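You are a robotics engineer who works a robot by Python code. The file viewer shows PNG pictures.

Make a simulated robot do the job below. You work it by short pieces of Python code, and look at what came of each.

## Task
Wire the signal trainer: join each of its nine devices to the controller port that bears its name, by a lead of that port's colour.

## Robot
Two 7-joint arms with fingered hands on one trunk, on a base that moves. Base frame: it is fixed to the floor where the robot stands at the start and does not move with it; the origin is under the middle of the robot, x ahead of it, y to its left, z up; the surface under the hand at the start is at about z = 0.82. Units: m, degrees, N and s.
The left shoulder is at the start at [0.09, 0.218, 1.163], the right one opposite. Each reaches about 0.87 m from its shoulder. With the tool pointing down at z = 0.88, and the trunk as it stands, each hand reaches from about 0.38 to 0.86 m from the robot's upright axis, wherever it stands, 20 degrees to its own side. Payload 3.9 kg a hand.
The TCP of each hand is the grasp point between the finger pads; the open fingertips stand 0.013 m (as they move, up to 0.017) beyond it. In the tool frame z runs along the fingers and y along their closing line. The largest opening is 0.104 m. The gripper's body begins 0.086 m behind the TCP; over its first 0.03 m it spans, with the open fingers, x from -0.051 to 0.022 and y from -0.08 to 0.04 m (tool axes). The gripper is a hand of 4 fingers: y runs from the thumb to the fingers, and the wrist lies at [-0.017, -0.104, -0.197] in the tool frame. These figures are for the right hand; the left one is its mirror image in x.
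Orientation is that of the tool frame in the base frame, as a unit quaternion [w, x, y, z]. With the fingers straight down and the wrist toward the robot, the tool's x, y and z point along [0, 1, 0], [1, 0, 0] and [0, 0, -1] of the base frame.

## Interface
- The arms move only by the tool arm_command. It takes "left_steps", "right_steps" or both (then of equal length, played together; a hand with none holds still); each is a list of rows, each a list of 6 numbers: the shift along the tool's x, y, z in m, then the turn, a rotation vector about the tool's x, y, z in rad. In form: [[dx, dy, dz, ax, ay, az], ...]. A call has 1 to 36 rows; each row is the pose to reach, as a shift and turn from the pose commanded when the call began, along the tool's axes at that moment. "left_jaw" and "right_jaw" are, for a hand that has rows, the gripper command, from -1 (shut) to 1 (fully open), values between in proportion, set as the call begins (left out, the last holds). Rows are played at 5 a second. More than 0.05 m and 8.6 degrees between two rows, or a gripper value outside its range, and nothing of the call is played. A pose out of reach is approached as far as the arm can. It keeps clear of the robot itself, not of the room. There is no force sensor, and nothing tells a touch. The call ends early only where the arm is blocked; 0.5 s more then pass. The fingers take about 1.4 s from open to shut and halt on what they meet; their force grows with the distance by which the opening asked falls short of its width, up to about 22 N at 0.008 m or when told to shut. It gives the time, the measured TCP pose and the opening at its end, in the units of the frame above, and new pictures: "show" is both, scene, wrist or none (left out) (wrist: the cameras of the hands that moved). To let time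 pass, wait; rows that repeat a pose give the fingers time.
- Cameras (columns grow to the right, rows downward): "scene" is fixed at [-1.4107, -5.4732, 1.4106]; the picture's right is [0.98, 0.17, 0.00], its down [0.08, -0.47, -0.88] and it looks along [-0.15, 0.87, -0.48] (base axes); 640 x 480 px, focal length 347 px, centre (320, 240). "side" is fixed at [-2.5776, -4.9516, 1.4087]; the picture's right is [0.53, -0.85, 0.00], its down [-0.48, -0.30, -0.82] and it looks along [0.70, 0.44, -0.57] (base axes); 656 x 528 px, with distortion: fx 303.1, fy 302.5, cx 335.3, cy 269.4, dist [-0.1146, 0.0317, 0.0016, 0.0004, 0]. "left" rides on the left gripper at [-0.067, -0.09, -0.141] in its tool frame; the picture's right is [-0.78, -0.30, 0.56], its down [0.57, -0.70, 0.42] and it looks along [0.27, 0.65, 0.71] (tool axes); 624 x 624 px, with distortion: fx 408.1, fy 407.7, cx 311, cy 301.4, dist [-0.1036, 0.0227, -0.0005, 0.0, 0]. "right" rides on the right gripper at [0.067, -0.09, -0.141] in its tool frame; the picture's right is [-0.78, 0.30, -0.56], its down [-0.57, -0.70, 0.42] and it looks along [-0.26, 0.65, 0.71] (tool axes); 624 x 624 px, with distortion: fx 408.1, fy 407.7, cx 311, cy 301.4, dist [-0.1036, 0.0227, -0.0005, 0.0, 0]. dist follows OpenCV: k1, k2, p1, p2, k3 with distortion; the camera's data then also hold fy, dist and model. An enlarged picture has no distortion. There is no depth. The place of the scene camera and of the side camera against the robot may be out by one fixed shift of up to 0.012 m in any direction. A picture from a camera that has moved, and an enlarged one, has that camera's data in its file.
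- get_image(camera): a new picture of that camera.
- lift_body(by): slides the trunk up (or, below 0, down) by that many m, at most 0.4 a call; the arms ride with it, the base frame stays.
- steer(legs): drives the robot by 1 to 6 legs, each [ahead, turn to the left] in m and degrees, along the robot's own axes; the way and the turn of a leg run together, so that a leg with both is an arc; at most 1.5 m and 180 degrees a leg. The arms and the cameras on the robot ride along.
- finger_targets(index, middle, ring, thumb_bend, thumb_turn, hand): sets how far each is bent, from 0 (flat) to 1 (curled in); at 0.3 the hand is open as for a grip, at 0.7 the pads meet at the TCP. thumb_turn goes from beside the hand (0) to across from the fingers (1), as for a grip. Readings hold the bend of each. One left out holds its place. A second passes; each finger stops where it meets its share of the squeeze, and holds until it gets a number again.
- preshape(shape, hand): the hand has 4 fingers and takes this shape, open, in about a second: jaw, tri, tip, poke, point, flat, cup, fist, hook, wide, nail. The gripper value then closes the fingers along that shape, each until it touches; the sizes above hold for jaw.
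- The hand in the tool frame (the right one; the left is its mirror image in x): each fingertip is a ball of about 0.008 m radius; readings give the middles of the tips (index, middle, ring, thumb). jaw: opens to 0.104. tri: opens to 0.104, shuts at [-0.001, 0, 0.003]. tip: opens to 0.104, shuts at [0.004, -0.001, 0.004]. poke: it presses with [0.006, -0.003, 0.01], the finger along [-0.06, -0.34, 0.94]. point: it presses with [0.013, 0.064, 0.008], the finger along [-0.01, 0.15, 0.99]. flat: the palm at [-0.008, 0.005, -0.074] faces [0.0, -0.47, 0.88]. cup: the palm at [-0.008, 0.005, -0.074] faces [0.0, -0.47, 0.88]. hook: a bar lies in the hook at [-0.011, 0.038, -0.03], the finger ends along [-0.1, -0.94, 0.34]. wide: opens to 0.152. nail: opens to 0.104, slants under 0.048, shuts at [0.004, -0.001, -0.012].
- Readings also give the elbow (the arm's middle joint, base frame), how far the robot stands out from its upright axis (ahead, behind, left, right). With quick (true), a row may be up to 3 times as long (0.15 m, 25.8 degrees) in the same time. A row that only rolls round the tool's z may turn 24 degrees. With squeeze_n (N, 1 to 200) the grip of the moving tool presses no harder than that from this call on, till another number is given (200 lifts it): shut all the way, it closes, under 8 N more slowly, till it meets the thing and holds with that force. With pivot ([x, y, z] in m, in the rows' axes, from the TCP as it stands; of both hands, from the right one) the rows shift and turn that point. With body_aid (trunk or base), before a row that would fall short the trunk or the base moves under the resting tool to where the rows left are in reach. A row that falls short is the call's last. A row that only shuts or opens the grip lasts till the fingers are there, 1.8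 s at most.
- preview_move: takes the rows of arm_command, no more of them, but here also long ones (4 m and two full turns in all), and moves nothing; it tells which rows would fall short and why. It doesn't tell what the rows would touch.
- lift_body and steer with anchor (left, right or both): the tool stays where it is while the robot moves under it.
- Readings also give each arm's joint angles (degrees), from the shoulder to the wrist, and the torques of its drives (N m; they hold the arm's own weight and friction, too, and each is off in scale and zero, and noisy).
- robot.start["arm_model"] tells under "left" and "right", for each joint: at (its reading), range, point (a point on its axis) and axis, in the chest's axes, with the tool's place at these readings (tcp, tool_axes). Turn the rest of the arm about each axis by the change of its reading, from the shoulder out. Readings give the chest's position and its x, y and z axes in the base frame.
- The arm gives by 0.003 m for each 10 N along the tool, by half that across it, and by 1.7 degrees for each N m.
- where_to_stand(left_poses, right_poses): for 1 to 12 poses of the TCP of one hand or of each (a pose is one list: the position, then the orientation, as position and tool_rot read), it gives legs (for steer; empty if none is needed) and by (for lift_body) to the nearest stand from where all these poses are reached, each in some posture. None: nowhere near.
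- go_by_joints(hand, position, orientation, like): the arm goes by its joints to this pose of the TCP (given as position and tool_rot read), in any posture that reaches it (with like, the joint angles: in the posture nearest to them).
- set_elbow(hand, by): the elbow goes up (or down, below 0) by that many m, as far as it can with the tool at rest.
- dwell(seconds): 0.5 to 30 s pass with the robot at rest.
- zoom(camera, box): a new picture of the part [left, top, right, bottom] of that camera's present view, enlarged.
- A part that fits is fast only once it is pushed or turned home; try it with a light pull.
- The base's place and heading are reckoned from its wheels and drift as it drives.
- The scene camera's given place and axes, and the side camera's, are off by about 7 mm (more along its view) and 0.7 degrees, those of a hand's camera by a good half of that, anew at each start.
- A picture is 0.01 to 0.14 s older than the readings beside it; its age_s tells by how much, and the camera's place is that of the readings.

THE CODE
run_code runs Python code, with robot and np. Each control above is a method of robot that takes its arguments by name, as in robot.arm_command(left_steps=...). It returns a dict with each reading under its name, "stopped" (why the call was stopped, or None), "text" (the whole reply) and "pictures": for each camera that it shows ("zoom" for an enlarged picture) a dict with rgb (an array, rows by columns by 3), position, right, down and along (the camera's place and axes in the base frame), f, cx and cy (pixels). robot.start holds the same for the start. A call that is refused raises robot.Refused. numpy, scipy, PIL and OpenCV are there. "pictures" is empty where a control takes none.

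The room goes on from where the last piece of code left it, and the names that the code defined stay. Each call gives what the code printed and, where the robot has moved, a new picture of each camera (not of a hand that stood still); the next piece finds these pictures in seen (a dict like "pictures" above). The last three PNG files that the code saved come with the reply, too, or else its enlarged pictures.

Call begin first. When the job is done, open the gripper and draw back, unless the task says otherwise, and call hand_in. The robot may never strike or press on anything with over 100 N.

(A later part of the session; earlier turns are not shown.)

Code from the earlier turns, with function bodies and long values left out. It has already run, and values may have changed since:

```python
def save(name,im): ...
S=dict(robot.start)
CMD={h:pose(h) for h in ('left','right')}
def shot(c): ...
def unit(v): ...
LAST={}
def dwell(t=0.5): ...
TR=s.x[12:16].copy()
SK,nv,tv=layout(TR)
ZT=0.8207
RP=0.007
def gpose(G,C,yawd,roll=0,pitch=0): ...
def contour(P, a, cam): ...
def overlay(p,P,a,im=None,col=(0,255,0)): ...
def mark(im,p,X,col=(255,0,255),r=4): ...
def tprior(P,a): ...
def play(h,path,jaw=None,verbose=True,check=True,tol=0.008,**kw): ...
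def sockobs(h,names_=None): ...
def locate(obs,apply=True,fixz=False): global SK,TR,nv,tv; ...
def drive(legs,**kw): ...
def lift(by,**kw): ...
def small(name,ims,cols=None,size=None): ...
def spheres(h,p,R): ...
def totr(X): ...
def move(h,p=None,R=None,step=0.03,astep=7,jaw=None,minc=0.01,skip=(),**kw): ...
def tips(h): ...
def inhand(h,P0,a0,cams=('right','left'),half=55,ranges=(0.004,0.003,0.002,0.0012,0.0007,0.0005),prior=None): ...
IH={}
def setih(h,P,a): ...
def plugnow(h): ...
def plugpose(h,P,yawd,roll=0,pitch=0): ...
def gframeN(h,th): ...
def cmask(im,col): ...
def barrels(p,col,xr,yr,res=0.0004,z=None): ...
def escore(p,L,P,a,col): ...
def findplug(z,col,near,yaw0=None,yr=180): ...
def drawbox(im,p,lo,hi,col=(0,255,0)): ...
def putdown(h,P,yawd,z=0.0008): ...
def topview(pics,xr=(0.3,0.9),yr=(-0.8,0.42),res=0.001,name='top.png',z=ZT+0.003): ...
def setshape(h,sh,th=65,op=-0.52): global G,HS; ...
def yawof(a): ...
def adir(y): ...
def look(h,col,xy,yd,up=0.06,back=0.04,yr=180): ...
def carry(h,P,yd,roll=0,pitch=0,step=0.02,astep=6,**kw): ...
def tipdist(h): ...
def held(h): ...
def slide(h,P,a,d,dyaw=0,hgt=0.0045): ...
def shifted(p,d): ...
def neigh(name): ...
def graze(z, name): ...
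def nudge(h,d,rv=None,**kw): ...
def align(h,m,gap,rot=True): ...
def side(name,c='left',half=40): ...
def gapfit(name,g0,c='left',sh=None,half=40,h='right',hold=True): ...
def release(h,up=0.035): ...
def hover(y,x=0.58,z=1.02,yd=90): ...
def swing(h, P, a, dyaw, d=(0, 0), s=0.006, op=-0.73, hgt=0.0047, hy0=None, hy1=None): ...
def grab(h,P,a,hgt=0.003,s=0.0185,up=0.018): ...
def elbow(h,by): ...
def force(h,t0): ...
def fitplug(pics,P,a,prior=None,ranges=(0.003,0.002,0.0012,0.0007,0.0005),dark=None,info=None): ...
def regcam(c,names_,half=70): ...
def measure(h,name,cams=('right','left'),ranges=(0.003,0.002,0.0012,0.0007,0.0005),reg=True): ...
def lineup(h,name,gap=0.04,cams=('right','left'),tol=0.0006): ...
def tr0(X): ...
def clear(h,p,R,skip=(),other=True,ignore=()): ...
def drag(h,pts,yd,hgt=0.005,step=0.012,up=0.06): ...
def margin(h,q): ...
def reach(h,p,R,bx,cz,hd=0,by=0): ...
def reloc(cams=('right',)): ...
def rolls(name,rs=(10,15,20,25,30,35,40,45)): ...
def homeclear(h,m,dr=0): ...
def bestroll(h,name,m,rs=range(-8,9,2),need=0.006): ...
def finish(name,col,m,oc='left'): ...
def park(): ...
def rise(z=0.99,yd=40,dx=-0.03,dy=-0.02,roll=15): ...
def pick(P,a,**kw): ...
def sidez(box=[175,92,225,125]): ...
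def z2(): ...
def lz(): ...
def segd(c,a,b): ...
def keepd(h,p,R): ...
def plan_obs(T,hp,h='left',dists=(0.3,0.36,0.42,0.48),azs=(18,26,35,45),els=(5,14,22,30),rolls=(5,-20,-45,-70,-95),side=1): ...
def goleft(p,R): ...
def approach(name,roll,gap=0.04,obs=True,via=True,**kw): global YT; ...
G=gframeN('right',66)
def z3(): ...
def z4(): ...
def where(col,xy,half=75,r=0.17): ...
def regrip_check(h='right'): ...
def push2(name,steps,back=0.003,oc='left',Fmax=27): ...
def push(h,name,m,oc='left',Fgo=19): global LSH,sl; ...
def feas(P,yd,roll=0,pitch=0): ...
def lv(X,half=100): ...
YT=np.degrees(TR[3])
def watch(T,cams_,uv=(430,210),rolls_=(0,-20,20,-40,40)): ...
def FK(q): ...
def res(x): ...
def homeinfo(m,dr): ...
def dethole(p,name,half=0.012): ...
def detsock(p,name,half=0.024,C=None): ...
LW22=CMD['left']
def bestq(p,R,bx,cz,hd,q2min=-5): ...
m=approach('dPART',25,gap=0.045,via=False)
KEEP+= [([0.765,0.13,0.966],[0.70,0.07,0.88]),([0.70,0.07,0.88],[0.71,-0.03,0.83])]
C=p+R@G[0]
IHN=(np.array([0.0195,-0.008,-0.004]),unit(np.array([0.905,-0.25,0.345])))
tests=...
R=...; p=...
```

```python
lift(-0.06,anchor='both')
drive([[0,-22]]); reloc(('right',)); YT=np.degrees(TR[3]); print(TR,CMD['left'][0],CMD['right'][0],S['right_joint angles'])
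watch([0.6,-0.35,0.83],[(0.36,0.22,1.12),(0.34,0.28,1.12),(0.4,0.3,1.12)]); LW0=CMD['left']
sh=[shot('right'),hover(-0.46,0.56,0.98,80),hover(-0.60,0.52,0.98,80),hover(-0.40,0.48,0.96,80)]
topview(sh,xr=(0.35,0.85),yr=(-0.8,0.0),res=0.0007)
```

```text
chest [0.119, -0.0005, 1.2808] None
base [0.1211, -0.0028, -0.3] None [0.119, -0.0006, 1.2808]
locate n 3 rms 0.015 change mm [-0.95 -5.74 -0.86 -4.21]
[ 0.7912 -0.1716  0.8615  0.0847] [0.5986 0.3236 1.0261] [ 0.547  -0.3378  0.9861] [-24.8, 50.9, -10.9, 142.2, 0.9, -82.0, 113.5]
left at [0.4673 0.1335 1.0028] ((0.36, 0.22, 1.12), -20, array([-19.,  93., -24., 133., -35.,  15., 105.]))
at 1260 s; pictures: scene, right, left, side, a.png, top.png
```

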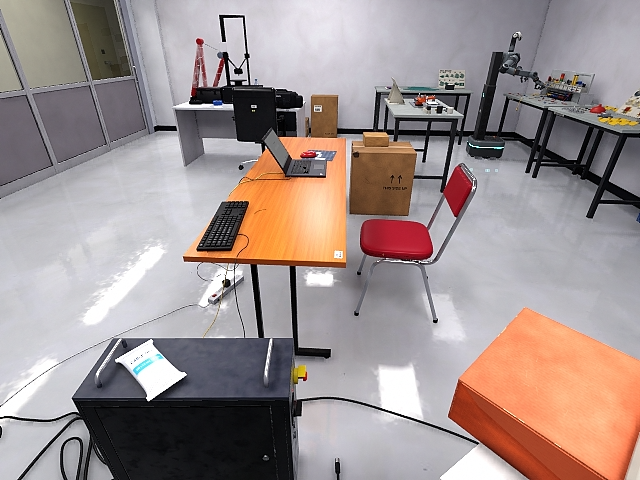

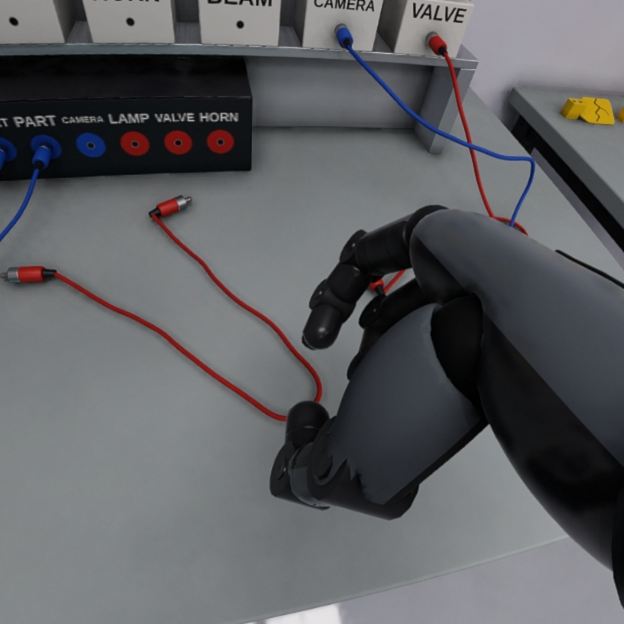

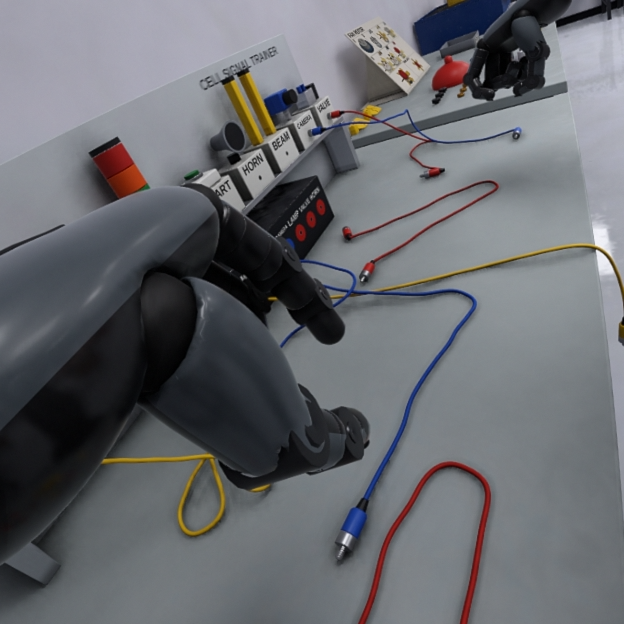

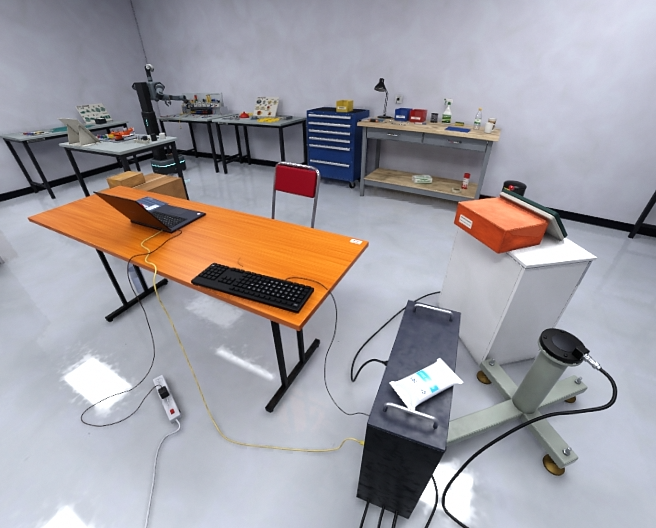

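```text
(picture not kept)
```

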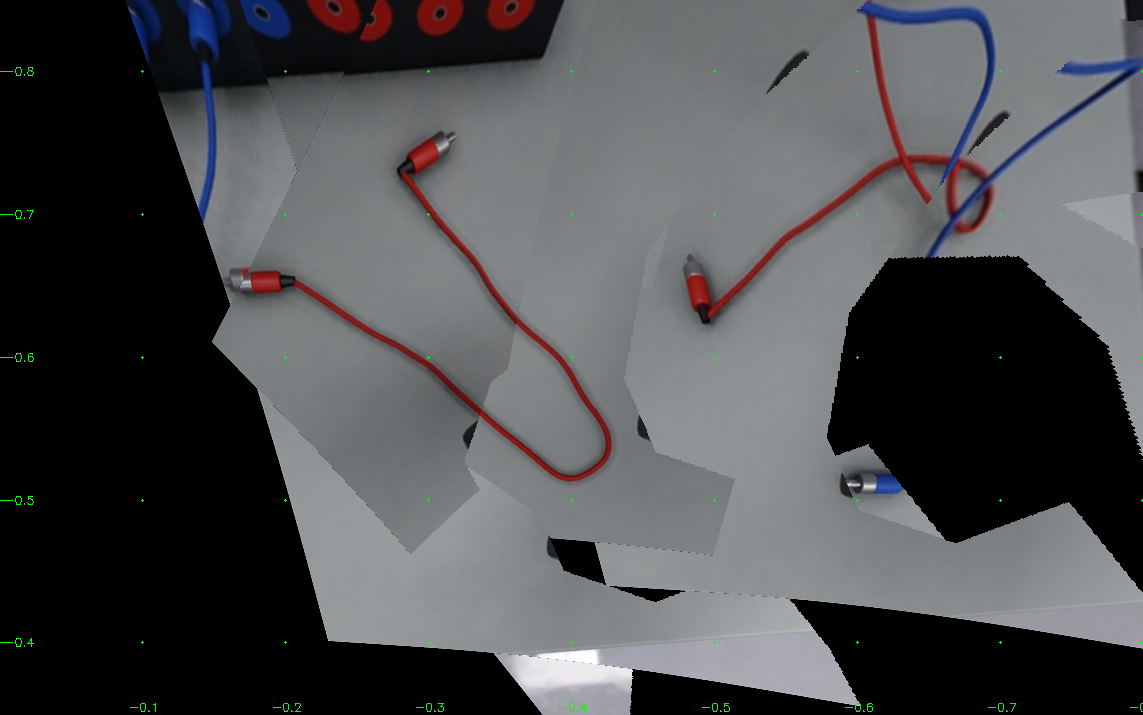

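```python
setshape('right','tip',65,op=-0.93)
drag('right',[(0.55,-0.39),(0.50,-0.425),(0.45,-0.46),(0.44,-0.52)],[50,50,55,65],step=0.008)
dwell(); sh=[shot('right'),hover(-0.46,0.52,0.96,80)]
topview(sh,xr=(0.35,0.85),yr=(-0.8,0.0),res=0.0007); save('a.png',lv([0.55,-0.4,0.83],100))
```

```text
at 1279 s; pictures: scene, right, side, top.png, a.png
```

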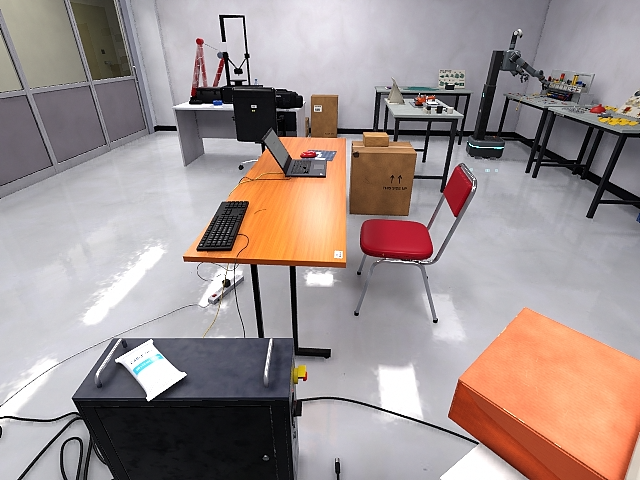

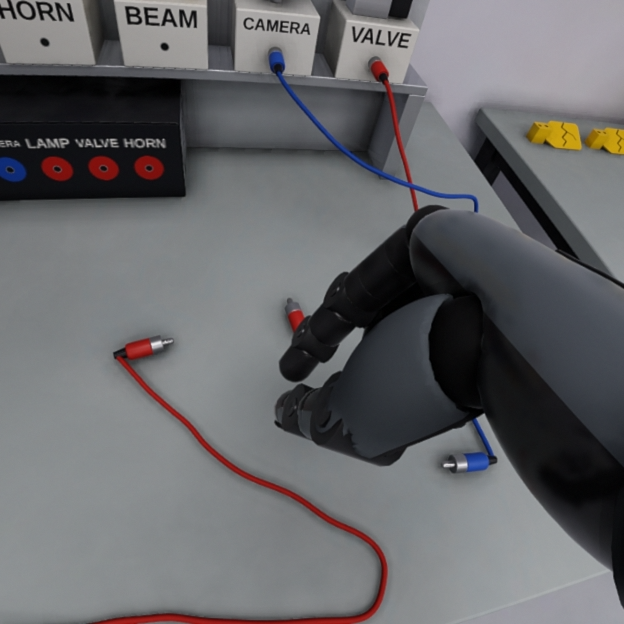

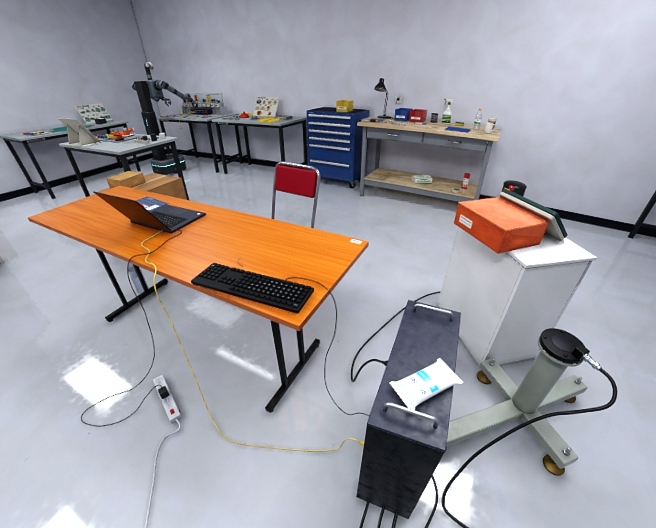

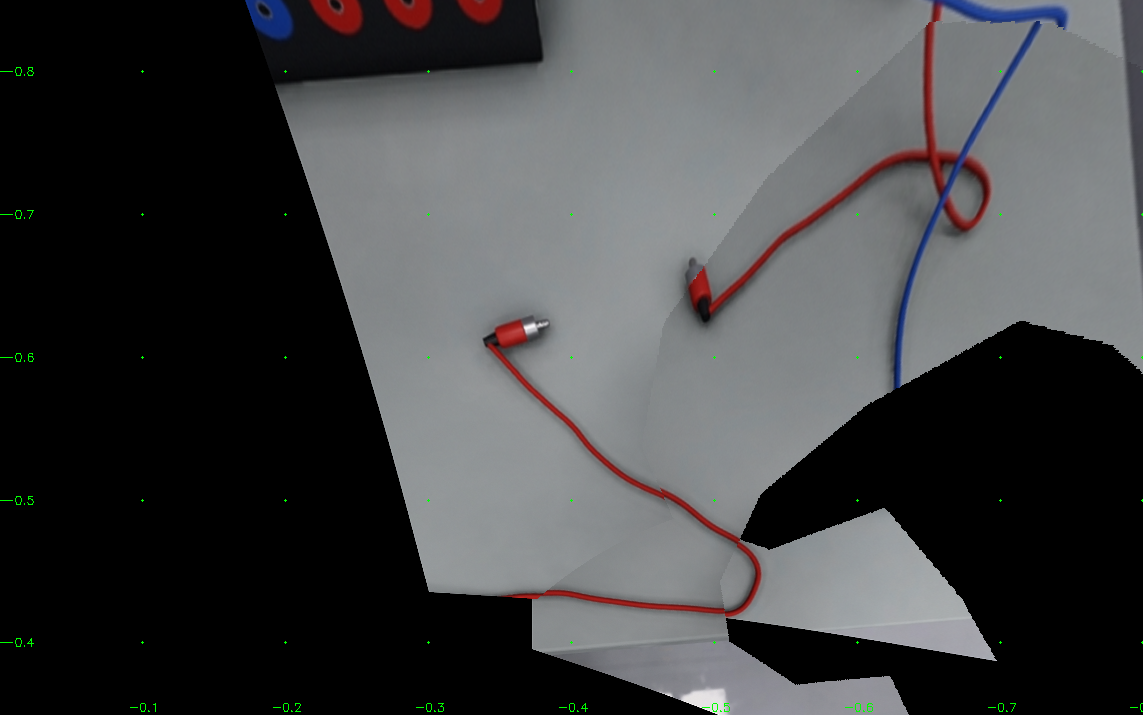

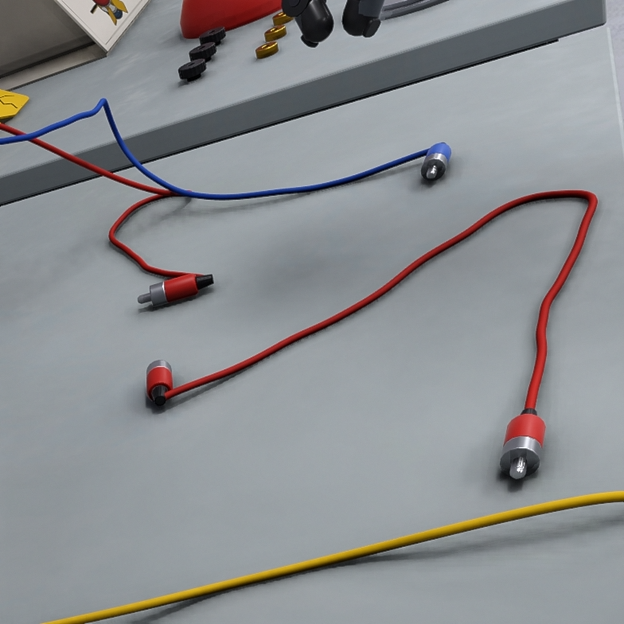

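```python
setshape('right','nail',63)
P,a=look('right','b',[0.511,-0.617],92); im1=LAST['look']; print(S['right_joint angles'])
pick(P,a); IH['right']=IHN
p,R=CMD['right']; move('right',p+[0,0,0.05],R,step=0.012,verbose=False); dwell()
small('a.png',[im1,lv([0.62,-0.55,0.86],90)],size=500); print(S['right_joint angles'])
```

```text
found [ 0.5104 -0.597   0.8276] yaw 89.8 pitch -0.4 inl 72 76
[-7.3, 63.9, 8.1, 55.7, 109.3, -58.8, -31.9]
grab err [-0.6 -0.4  0.5] w 0.0099 0.0063 tipdist 26.3
[-21.6, 67.1, 9.6, 75.8, 110.2, -47.5, -19.4]
at 1294 s; pictures: scene, right, side, a.png
```

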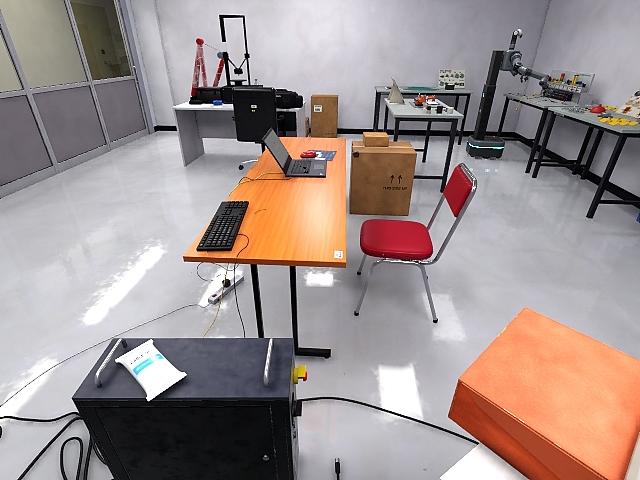

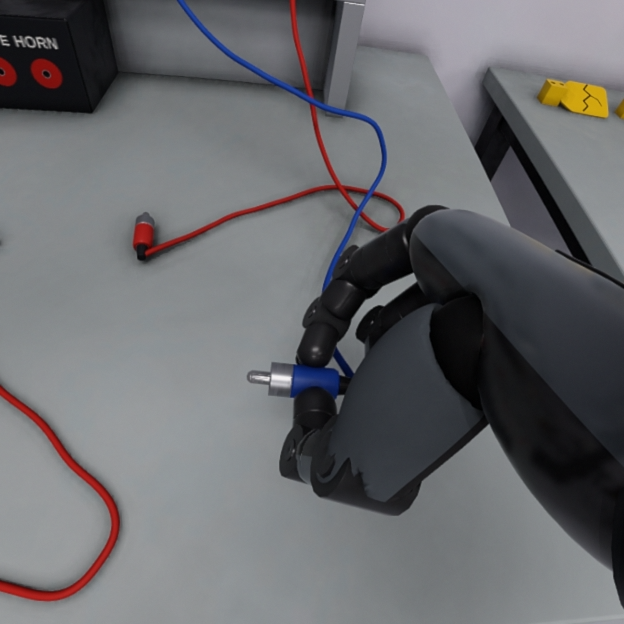

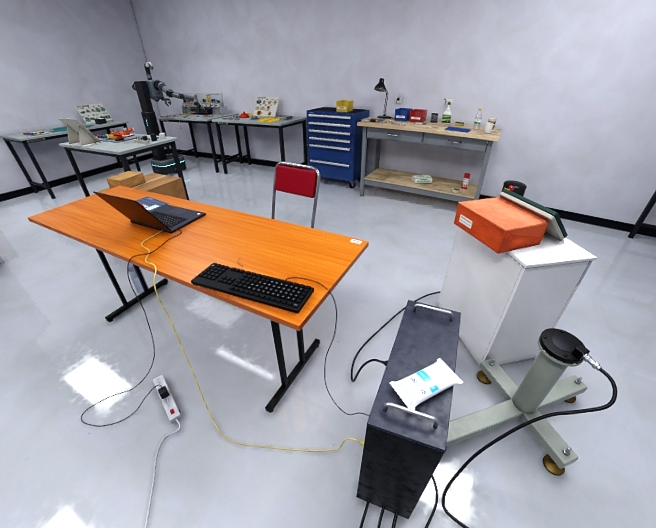

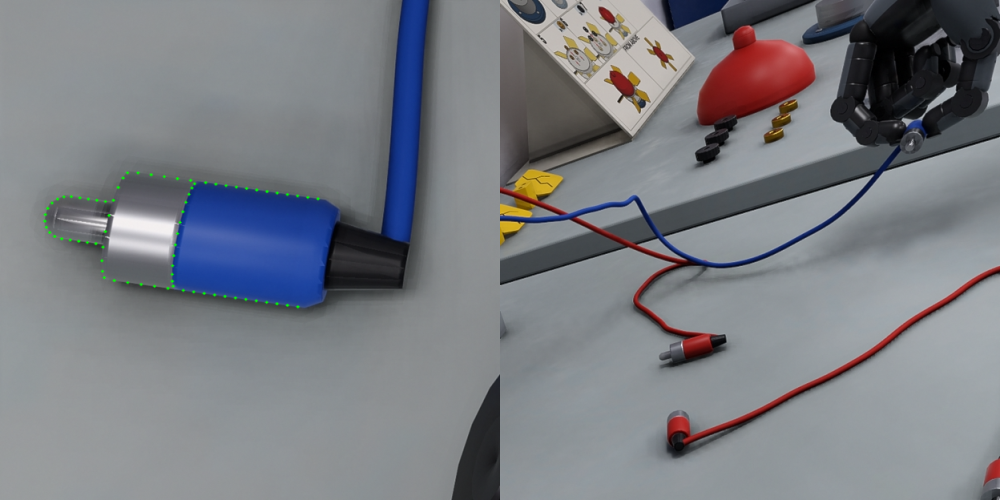

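```python
ims=[]
for P_,yd,ro in (((0.60,-0.58,1.02),70,0),((0.70,-0.47,1.06),50,5),((0.72,-0.33,1.01),35,15),((0.71,-0.23,0.93),20,25)):
    carry('right',P_,yd,roll=ro,step=0.016,astep=5,verbose=False); held('right'); dwell(); ims.append(lv([0.7,-0.42,0.86],90))
small('b.png',ims[1:],size=480); print(S['right_joint angles'],S['right_elbow'])
m=approach('pCAMERA',30); print(S['right_joint angles'])
print([(d,homeclear('right',m,d)) for d in (-8,-4,0,4,8)])
```

```text
[25.9, 46.6, -41.9, 103.5, 35.7, -89.6, 138.6] [0.331, -0.4104, 1.1332]
right at [ 0.7267 -0.218   0.8488] err mm [-0.4  0.5 -1.7] deg [-0.1 -0.3 -0. ] w 0.0051 q [29.2, 35.2, -44.0, 84.3, 33.9, -82.9, 148.7] elbow z 1.1109
obs [ 1.82  0.36 35.   14.    5.  ] [ 0.7259 -0.0345  0.9148] [ 17.  18. -37.  70. -46.  21.  63.]
tip(depth,right,up) [-40.38  -1.33  -4.63] axis(r,u) [-1.  -3.8] inl 101 td 23.6 tool [20.5 -8.  -2. ] [ 0.882 -0.229  0.412]  r:[-2.1  0.  -0.3]2 l:[ 0.5 -0.1  1.8]2
tip(depth,right,up) [-40.02   0.4    0.62] axis(r,u) [ 0.2 -0.1] inl 98 td 23.6 tool [20.5 -6.  -2.3] [ 0.884 -0.229  0.408]  r:[-1.6  0.8 -0.5]2 l:[ 0.5 -0.1  1.8]2
tip(depth,right,up) [-39.96   0.21   0.67] axis(r,u) [ 0.2 -0.1] inl 98 td 23.6 tool [20.5 -6.1 -2.4] [ 0.884 -0.229  0.408]  r:[-1.6  0.8 -0.5]2 l:[ 0.5 -0.1  1.9]2
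tip(depth,right,up) [-39.64   0.45   0.04] axis(r,u) [ 0.2 -0.1] inl 97 td 23.6 tool [21.3 -6.6 -2.7] [ 0.884 -0.229  0.409]  r:[-1.5  0.8 -0.5]2 l:[ 0.5 -0.1  1.9]2
[26.8, 36.0, -43.5, 87.0, 30.9, -80.3, 151.4]
[(-8, (0.0152, 'cam', 'start')), (-4, (0.0176, 'ipip', 'ctrl')), (0, (0.0176, 'ipip', 'ctrl')), (4, (0.0176, 'ipip', 'ctrl')), (8, (0.0171, 'cam', 'horn'))]
at 1315 s; pictures: scene, right, left, side, b.png, a.png
```

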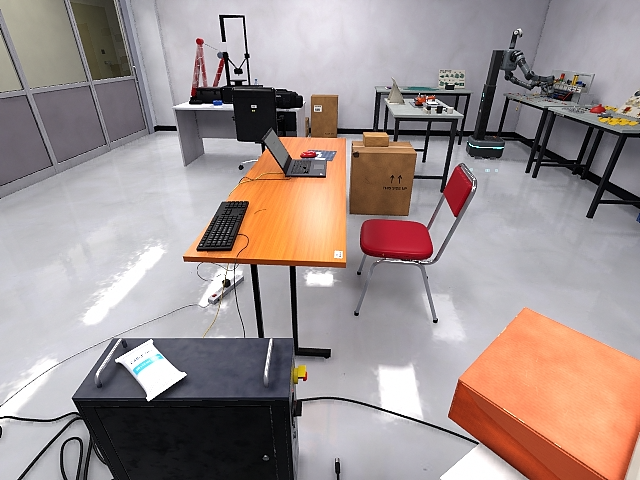

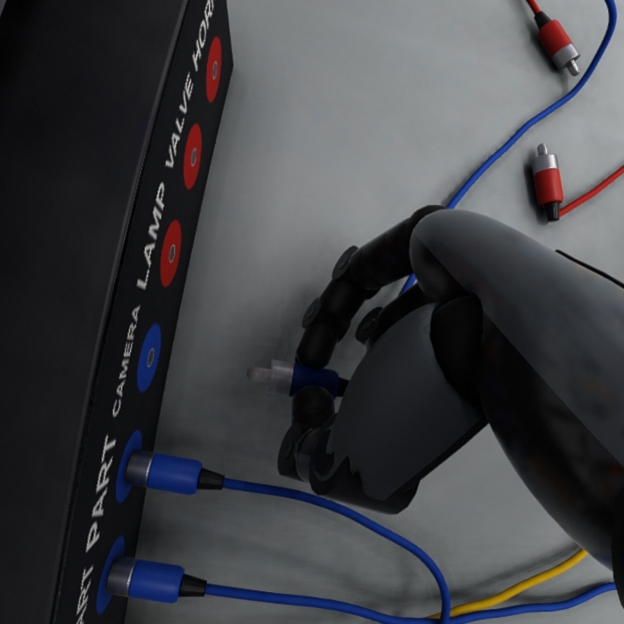

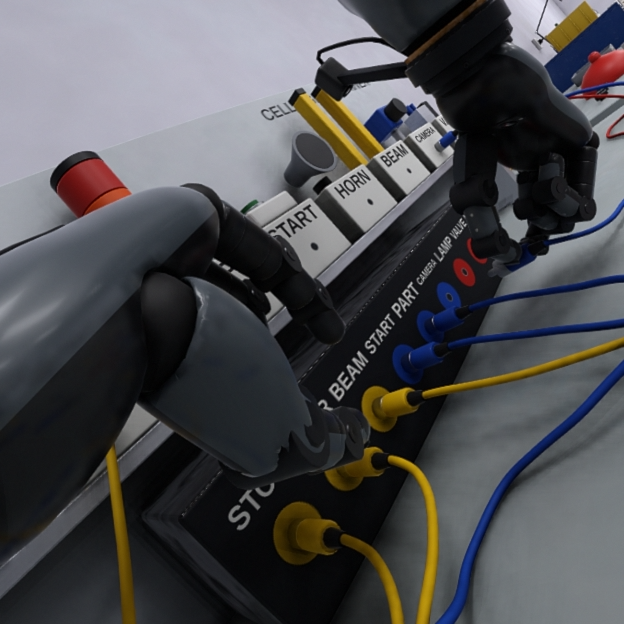

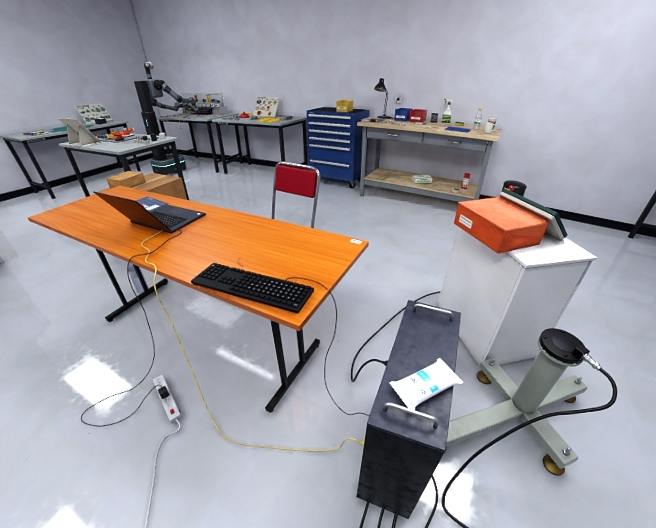

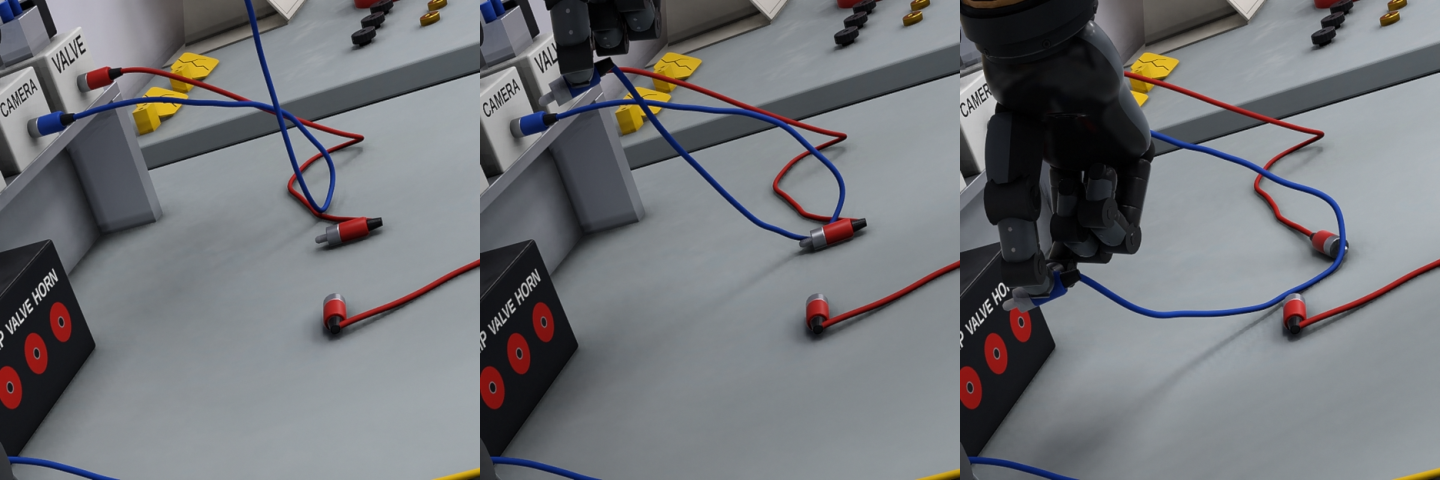

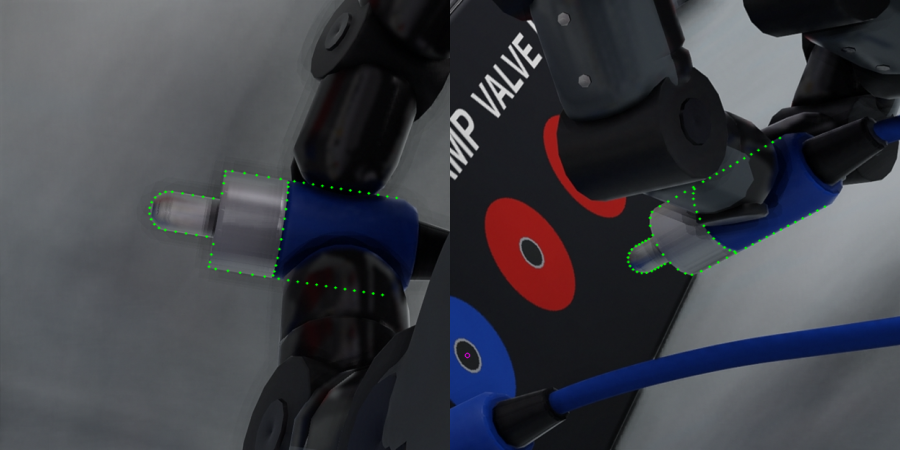

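```python
finish('pCAMERA','b',m)
rise(0.97,yd=45,dx=-0.04,dy=-0.04,roll=10); goleft(*LW0)
sh=[hover(-0.36,0.62,0.98,70),hover(-0.50,0.56,0.98,80),hover(-0.30,0.47,0.95,75)]
topview(sh,xr=(0.35,0.85),yr=(-0.8,0.0),res=0.0007); save('b.png',lv([0.65,-0.42,0.84],90))
```

```text
home clearance (0.0176, 'ipip', 'ctrl') best ((0.0176, 'ipip', 'ctrl'), 4)
3.5:4.6 F[2 0 0] | 8.0:7.0 F[ 8  0 -2] | 12.0:9.3 F[12 -1 -3] | 14.5:13.3 F[11 -1 -2] | 16.0:14.9 F[11  0 -2] | 17.5:15.0 F[15  0 -5] | 19.0:15.0 F[14  0 -2] | 20.5:15.1 F[19  1 -6] | 13.5:13.9 F[ 3  1 -1] | 11.5:13.4 F[0 3 0] | 9.5:12.0 F[-3  3  1] | 12.0:12.0 F[0 3 0]
at 1348 s; pictures: scene, right, left, side, a.png, top.png, b.png
```

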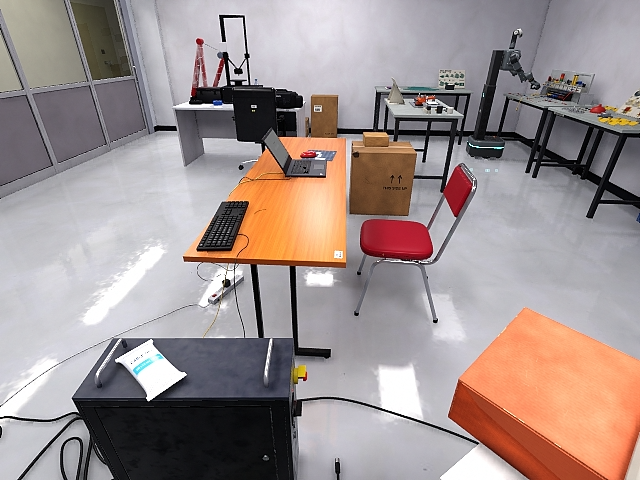

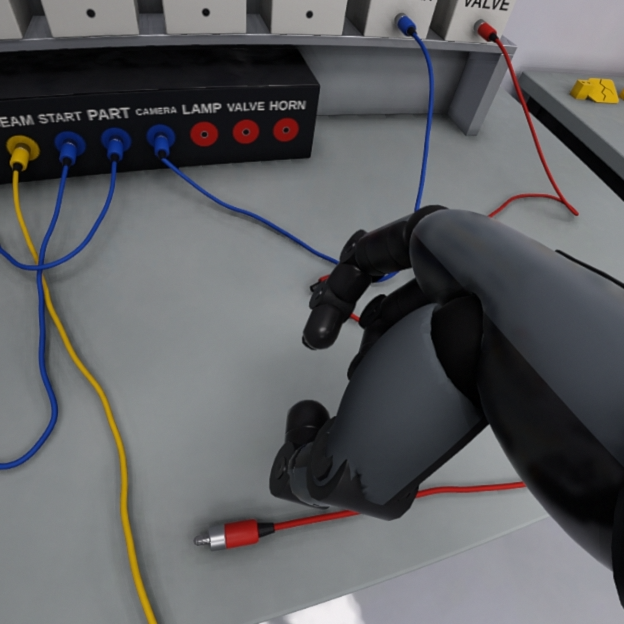

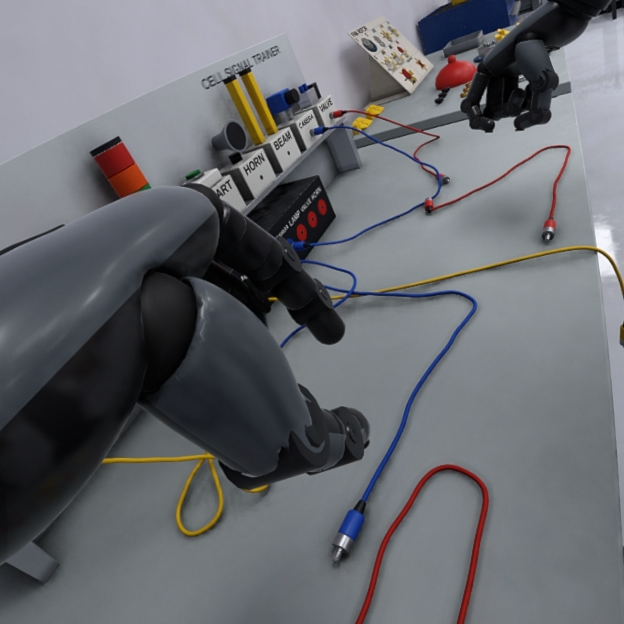

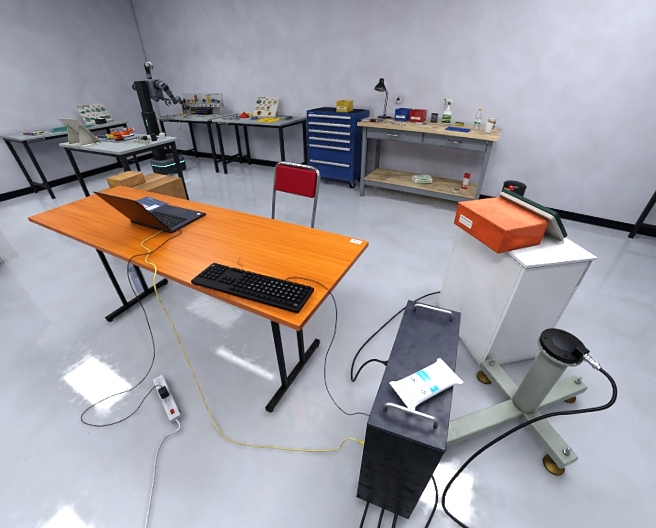

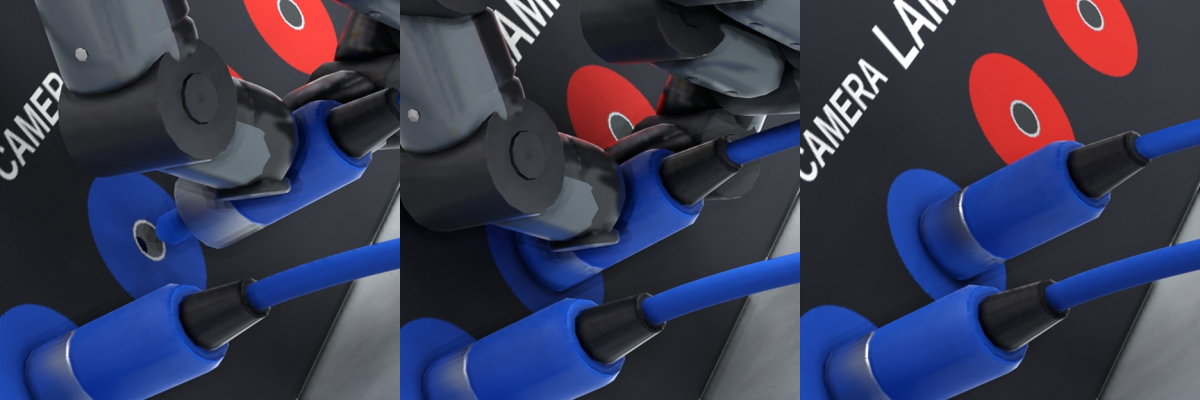

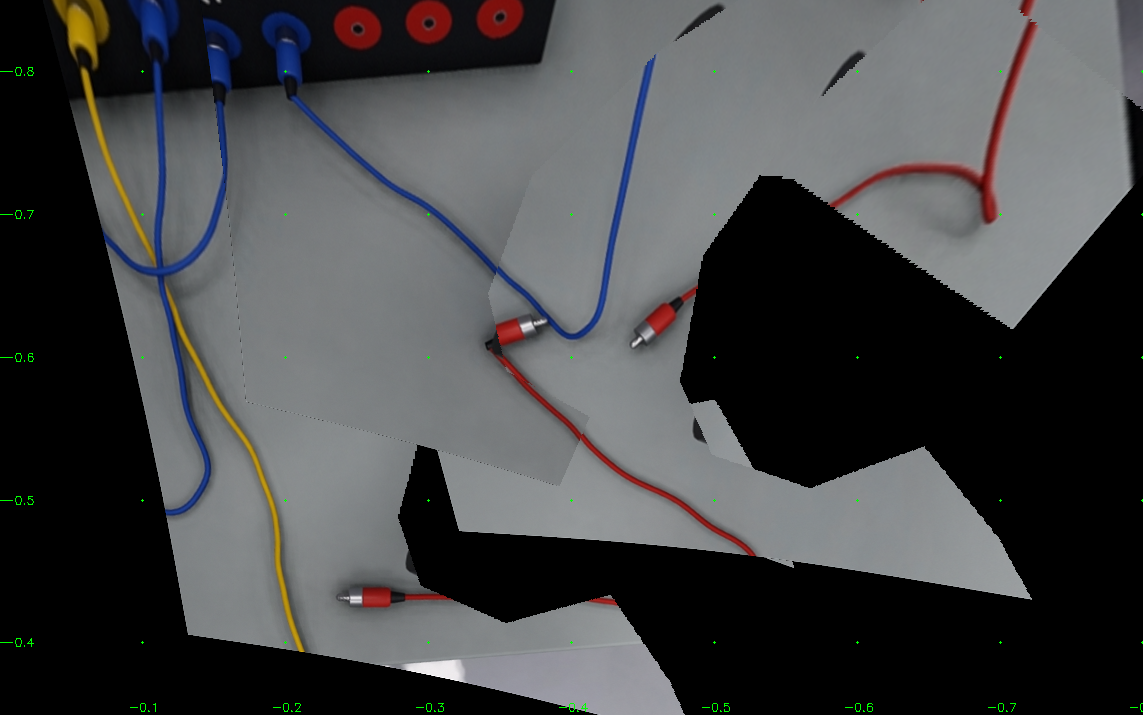

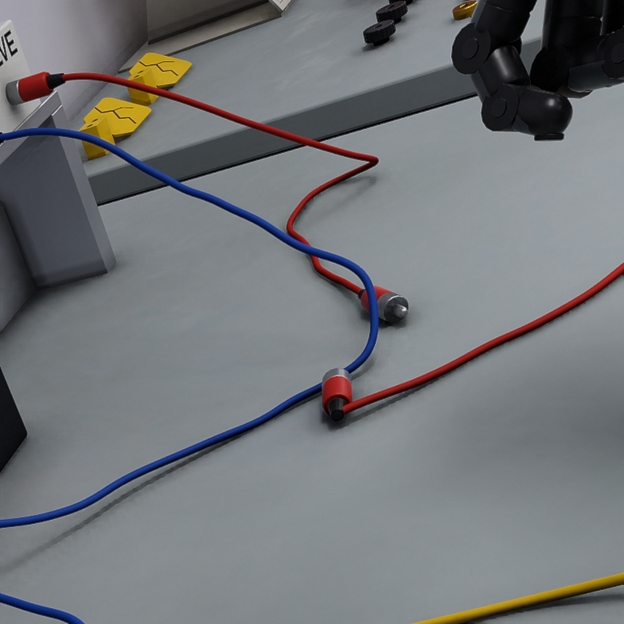

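```python
KEEP+=[([0.815,-0.466,0.966],[0.72,-0.45,0.91]),([0.72,-0.45,0.91],[0.62,-0.41,0.83])]
za=robot.zoom(camera='side',box=[60,60,220,180])['pictures']['zoom']; zb=robot.zoom(camera='scene',box=[400,20,620,185])['pictures']['zoom']
save('a.png',za['rgb']); save('b.png',zb['rgb'])
print(S['left_joint angles'],S['left_elbow'])
```

```text
[-12.6, 90.2, -34.5, 131.4, -32.7, 13.0, 98.4] [0.1897, 0.5093, 1.294]
at 1348 s; pictures: a.png, b.png
```

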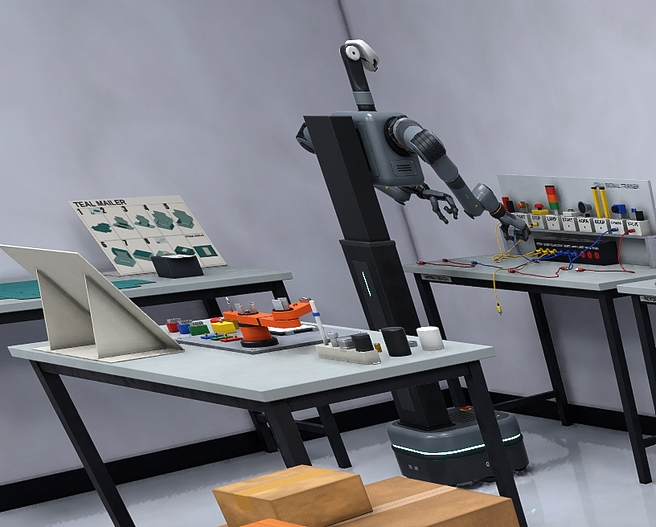

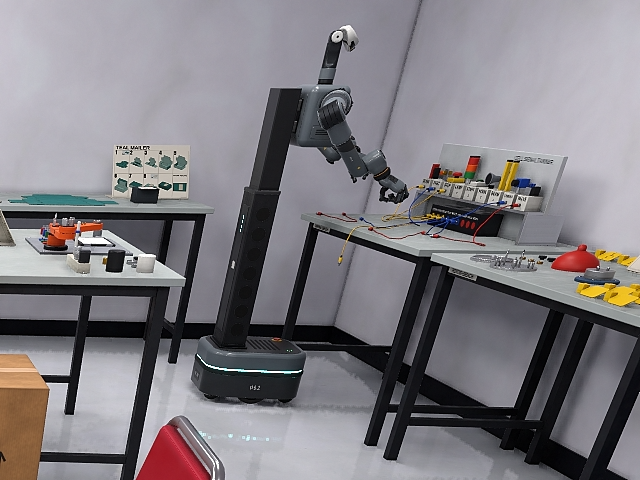

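```python
hover(-0.36,0.54,1.0,70)
lift(0.02); drive([[0,22]]); reloc(('right','left')); YT=np.degrees(TR[3]); print(TR)
watch([0.58,0.10,0.83],[(0.22,0.70,1.22),(0.25,0.68,1.2),(0.2,0.62,1.2),(0.3,0.72,1.2)]); LW22b=CMD['left']; print(S['left_elbow'])
hover(-0.12,0.62,0.95,70); elbow('right',-0.1)
hover(0.12,0.55,0.93,85); print(S['right_joint angles'])
P,a=look('right','r',[0.50,0.335],83); save('a.png',LAST['look']); print(S['right_joint angles'])
```

```text
chest [0.1202, -0.0, 1.3318] None
base [0.1178, 0.001, 21.6] None [0.1202, 0.0001, 1.3318]
locate n 10 rms 0.252 change mm [ 1.15  3.94 -1.39  1.41]
[ 0.7923 -0.1677  0.8601  0.0861]
left at [0.3531 0.6337 1.117 ] ((0.22, 0.7, 1.22), 0, array([ 12.,  91., -33.,  62., -24.,  89.,  65.]))
[0.0386, 0.513, 1.309]
elbow [0.216, -0.37, 1.1129] [-28.9, 36.4, -19.5, 130.4, -13.1, -63.9, 102.4] [-2.1924  0.9191  0.8955]
[-8.4, 16.3, -49.1, 114.5, -30.8, -74.1, 102.9]
found [0.4995 0.347  0.8281] yaw 84.1 pitch 0.1 inl 73 76
[16.6, -1.4, -68.6, 80.4, -27.1, -82.2, 129.0]
at 1367 s; pictures: scene, right, left, side, a.png
```

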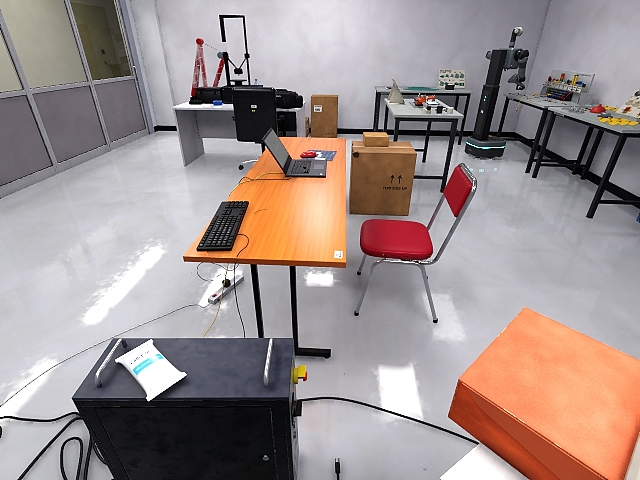

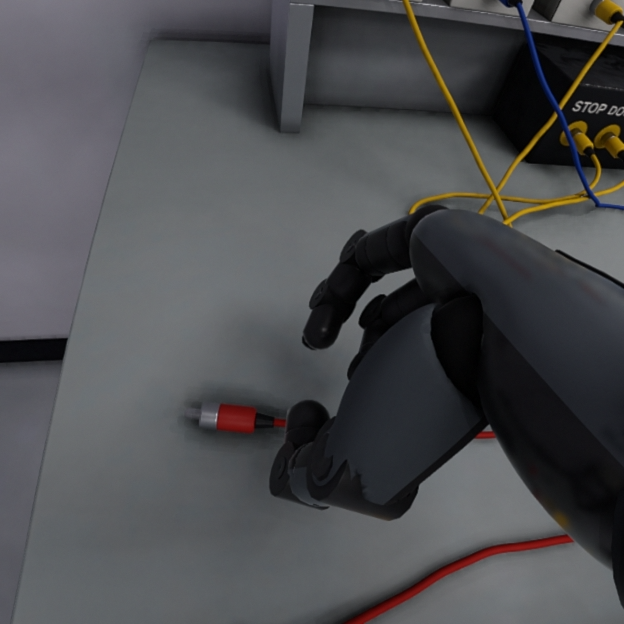

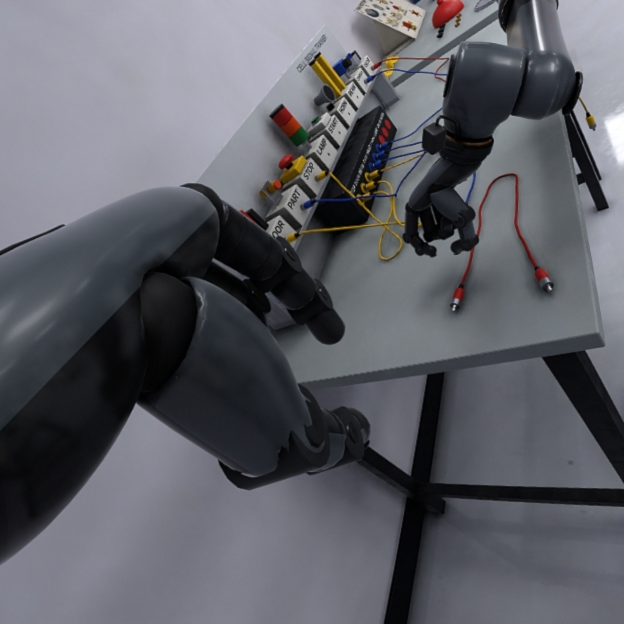

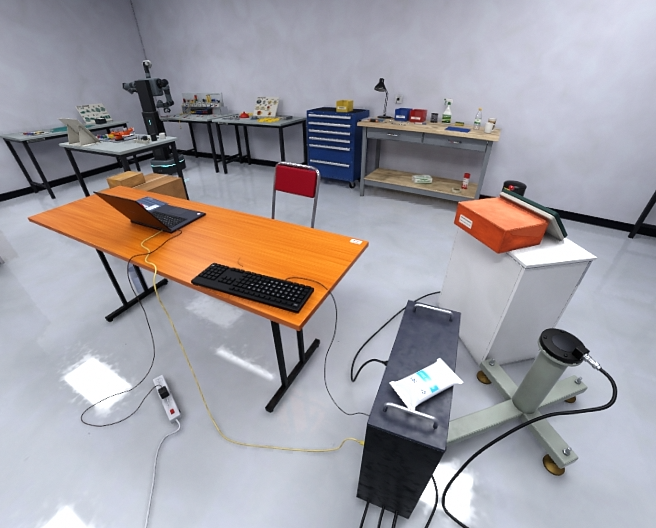

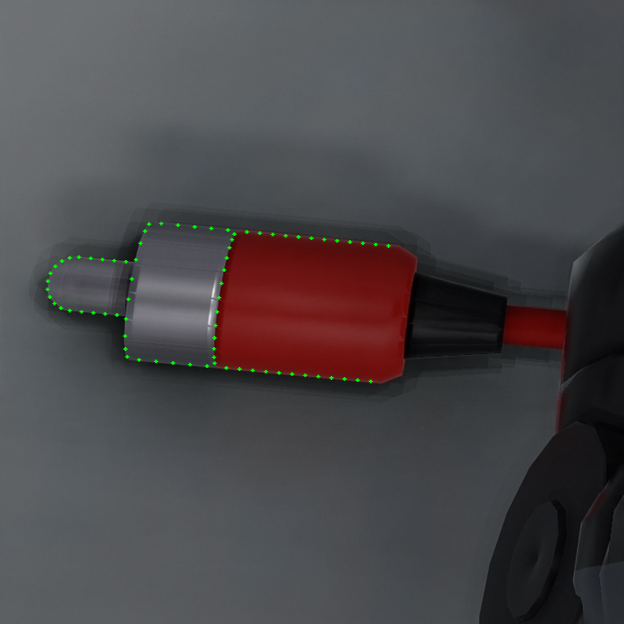

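```python
pick(P,a); IH['right']=IHN
ims=[]
for P_,yd,pi in (((0.50,0.32,0.95),88,0),((0.50,0.30,1.10),105,-18),((0.495,0.29,1.25),122,-40),((0.49,0.30,1.38),138,-55),((0.49,0.30,1.475),142,-60)):
    carry('right',P_,yd,pitch=pi,step=0.014,astep=4,verbose=False); held('right'); dwell(); print(S['right_joint angles'],S['right_elbow']); ims.append(lv([0.48,0.22,0.88],120))
small('a.png',ims[1:],size=400)
```

```text
grab err [-1.9 -0.  -0.2] w 0.009 0.0088 tipdist 25.6
[37.2, 5.4, -76.9, 91.5, -3.1, -97.2, 129.8] [0.4334, -0.0938, 1.0992]
[35.7, 21.7, -64.9, 121.7, 2.7, -86.8, 117.6] [0.4694, -0.1711, 1.1108]
[35.4, 26.9, -43.5, 133.7, 29.6, -71.8, 105.8] [0.4811, -0.1911, 1.1277]
[46.2, 22.1, -26.5, 126.4, 61.9, -68.5, 96.8] [0.5146, -0.1504, 1.1666]
[58.1, 19.3, -18.5, 119.1, 72.4, -71.9, 98.9] [0.5398, -0.1162, 1.2155]
at 1389 s; pictures: scene, right, side, a.png
```

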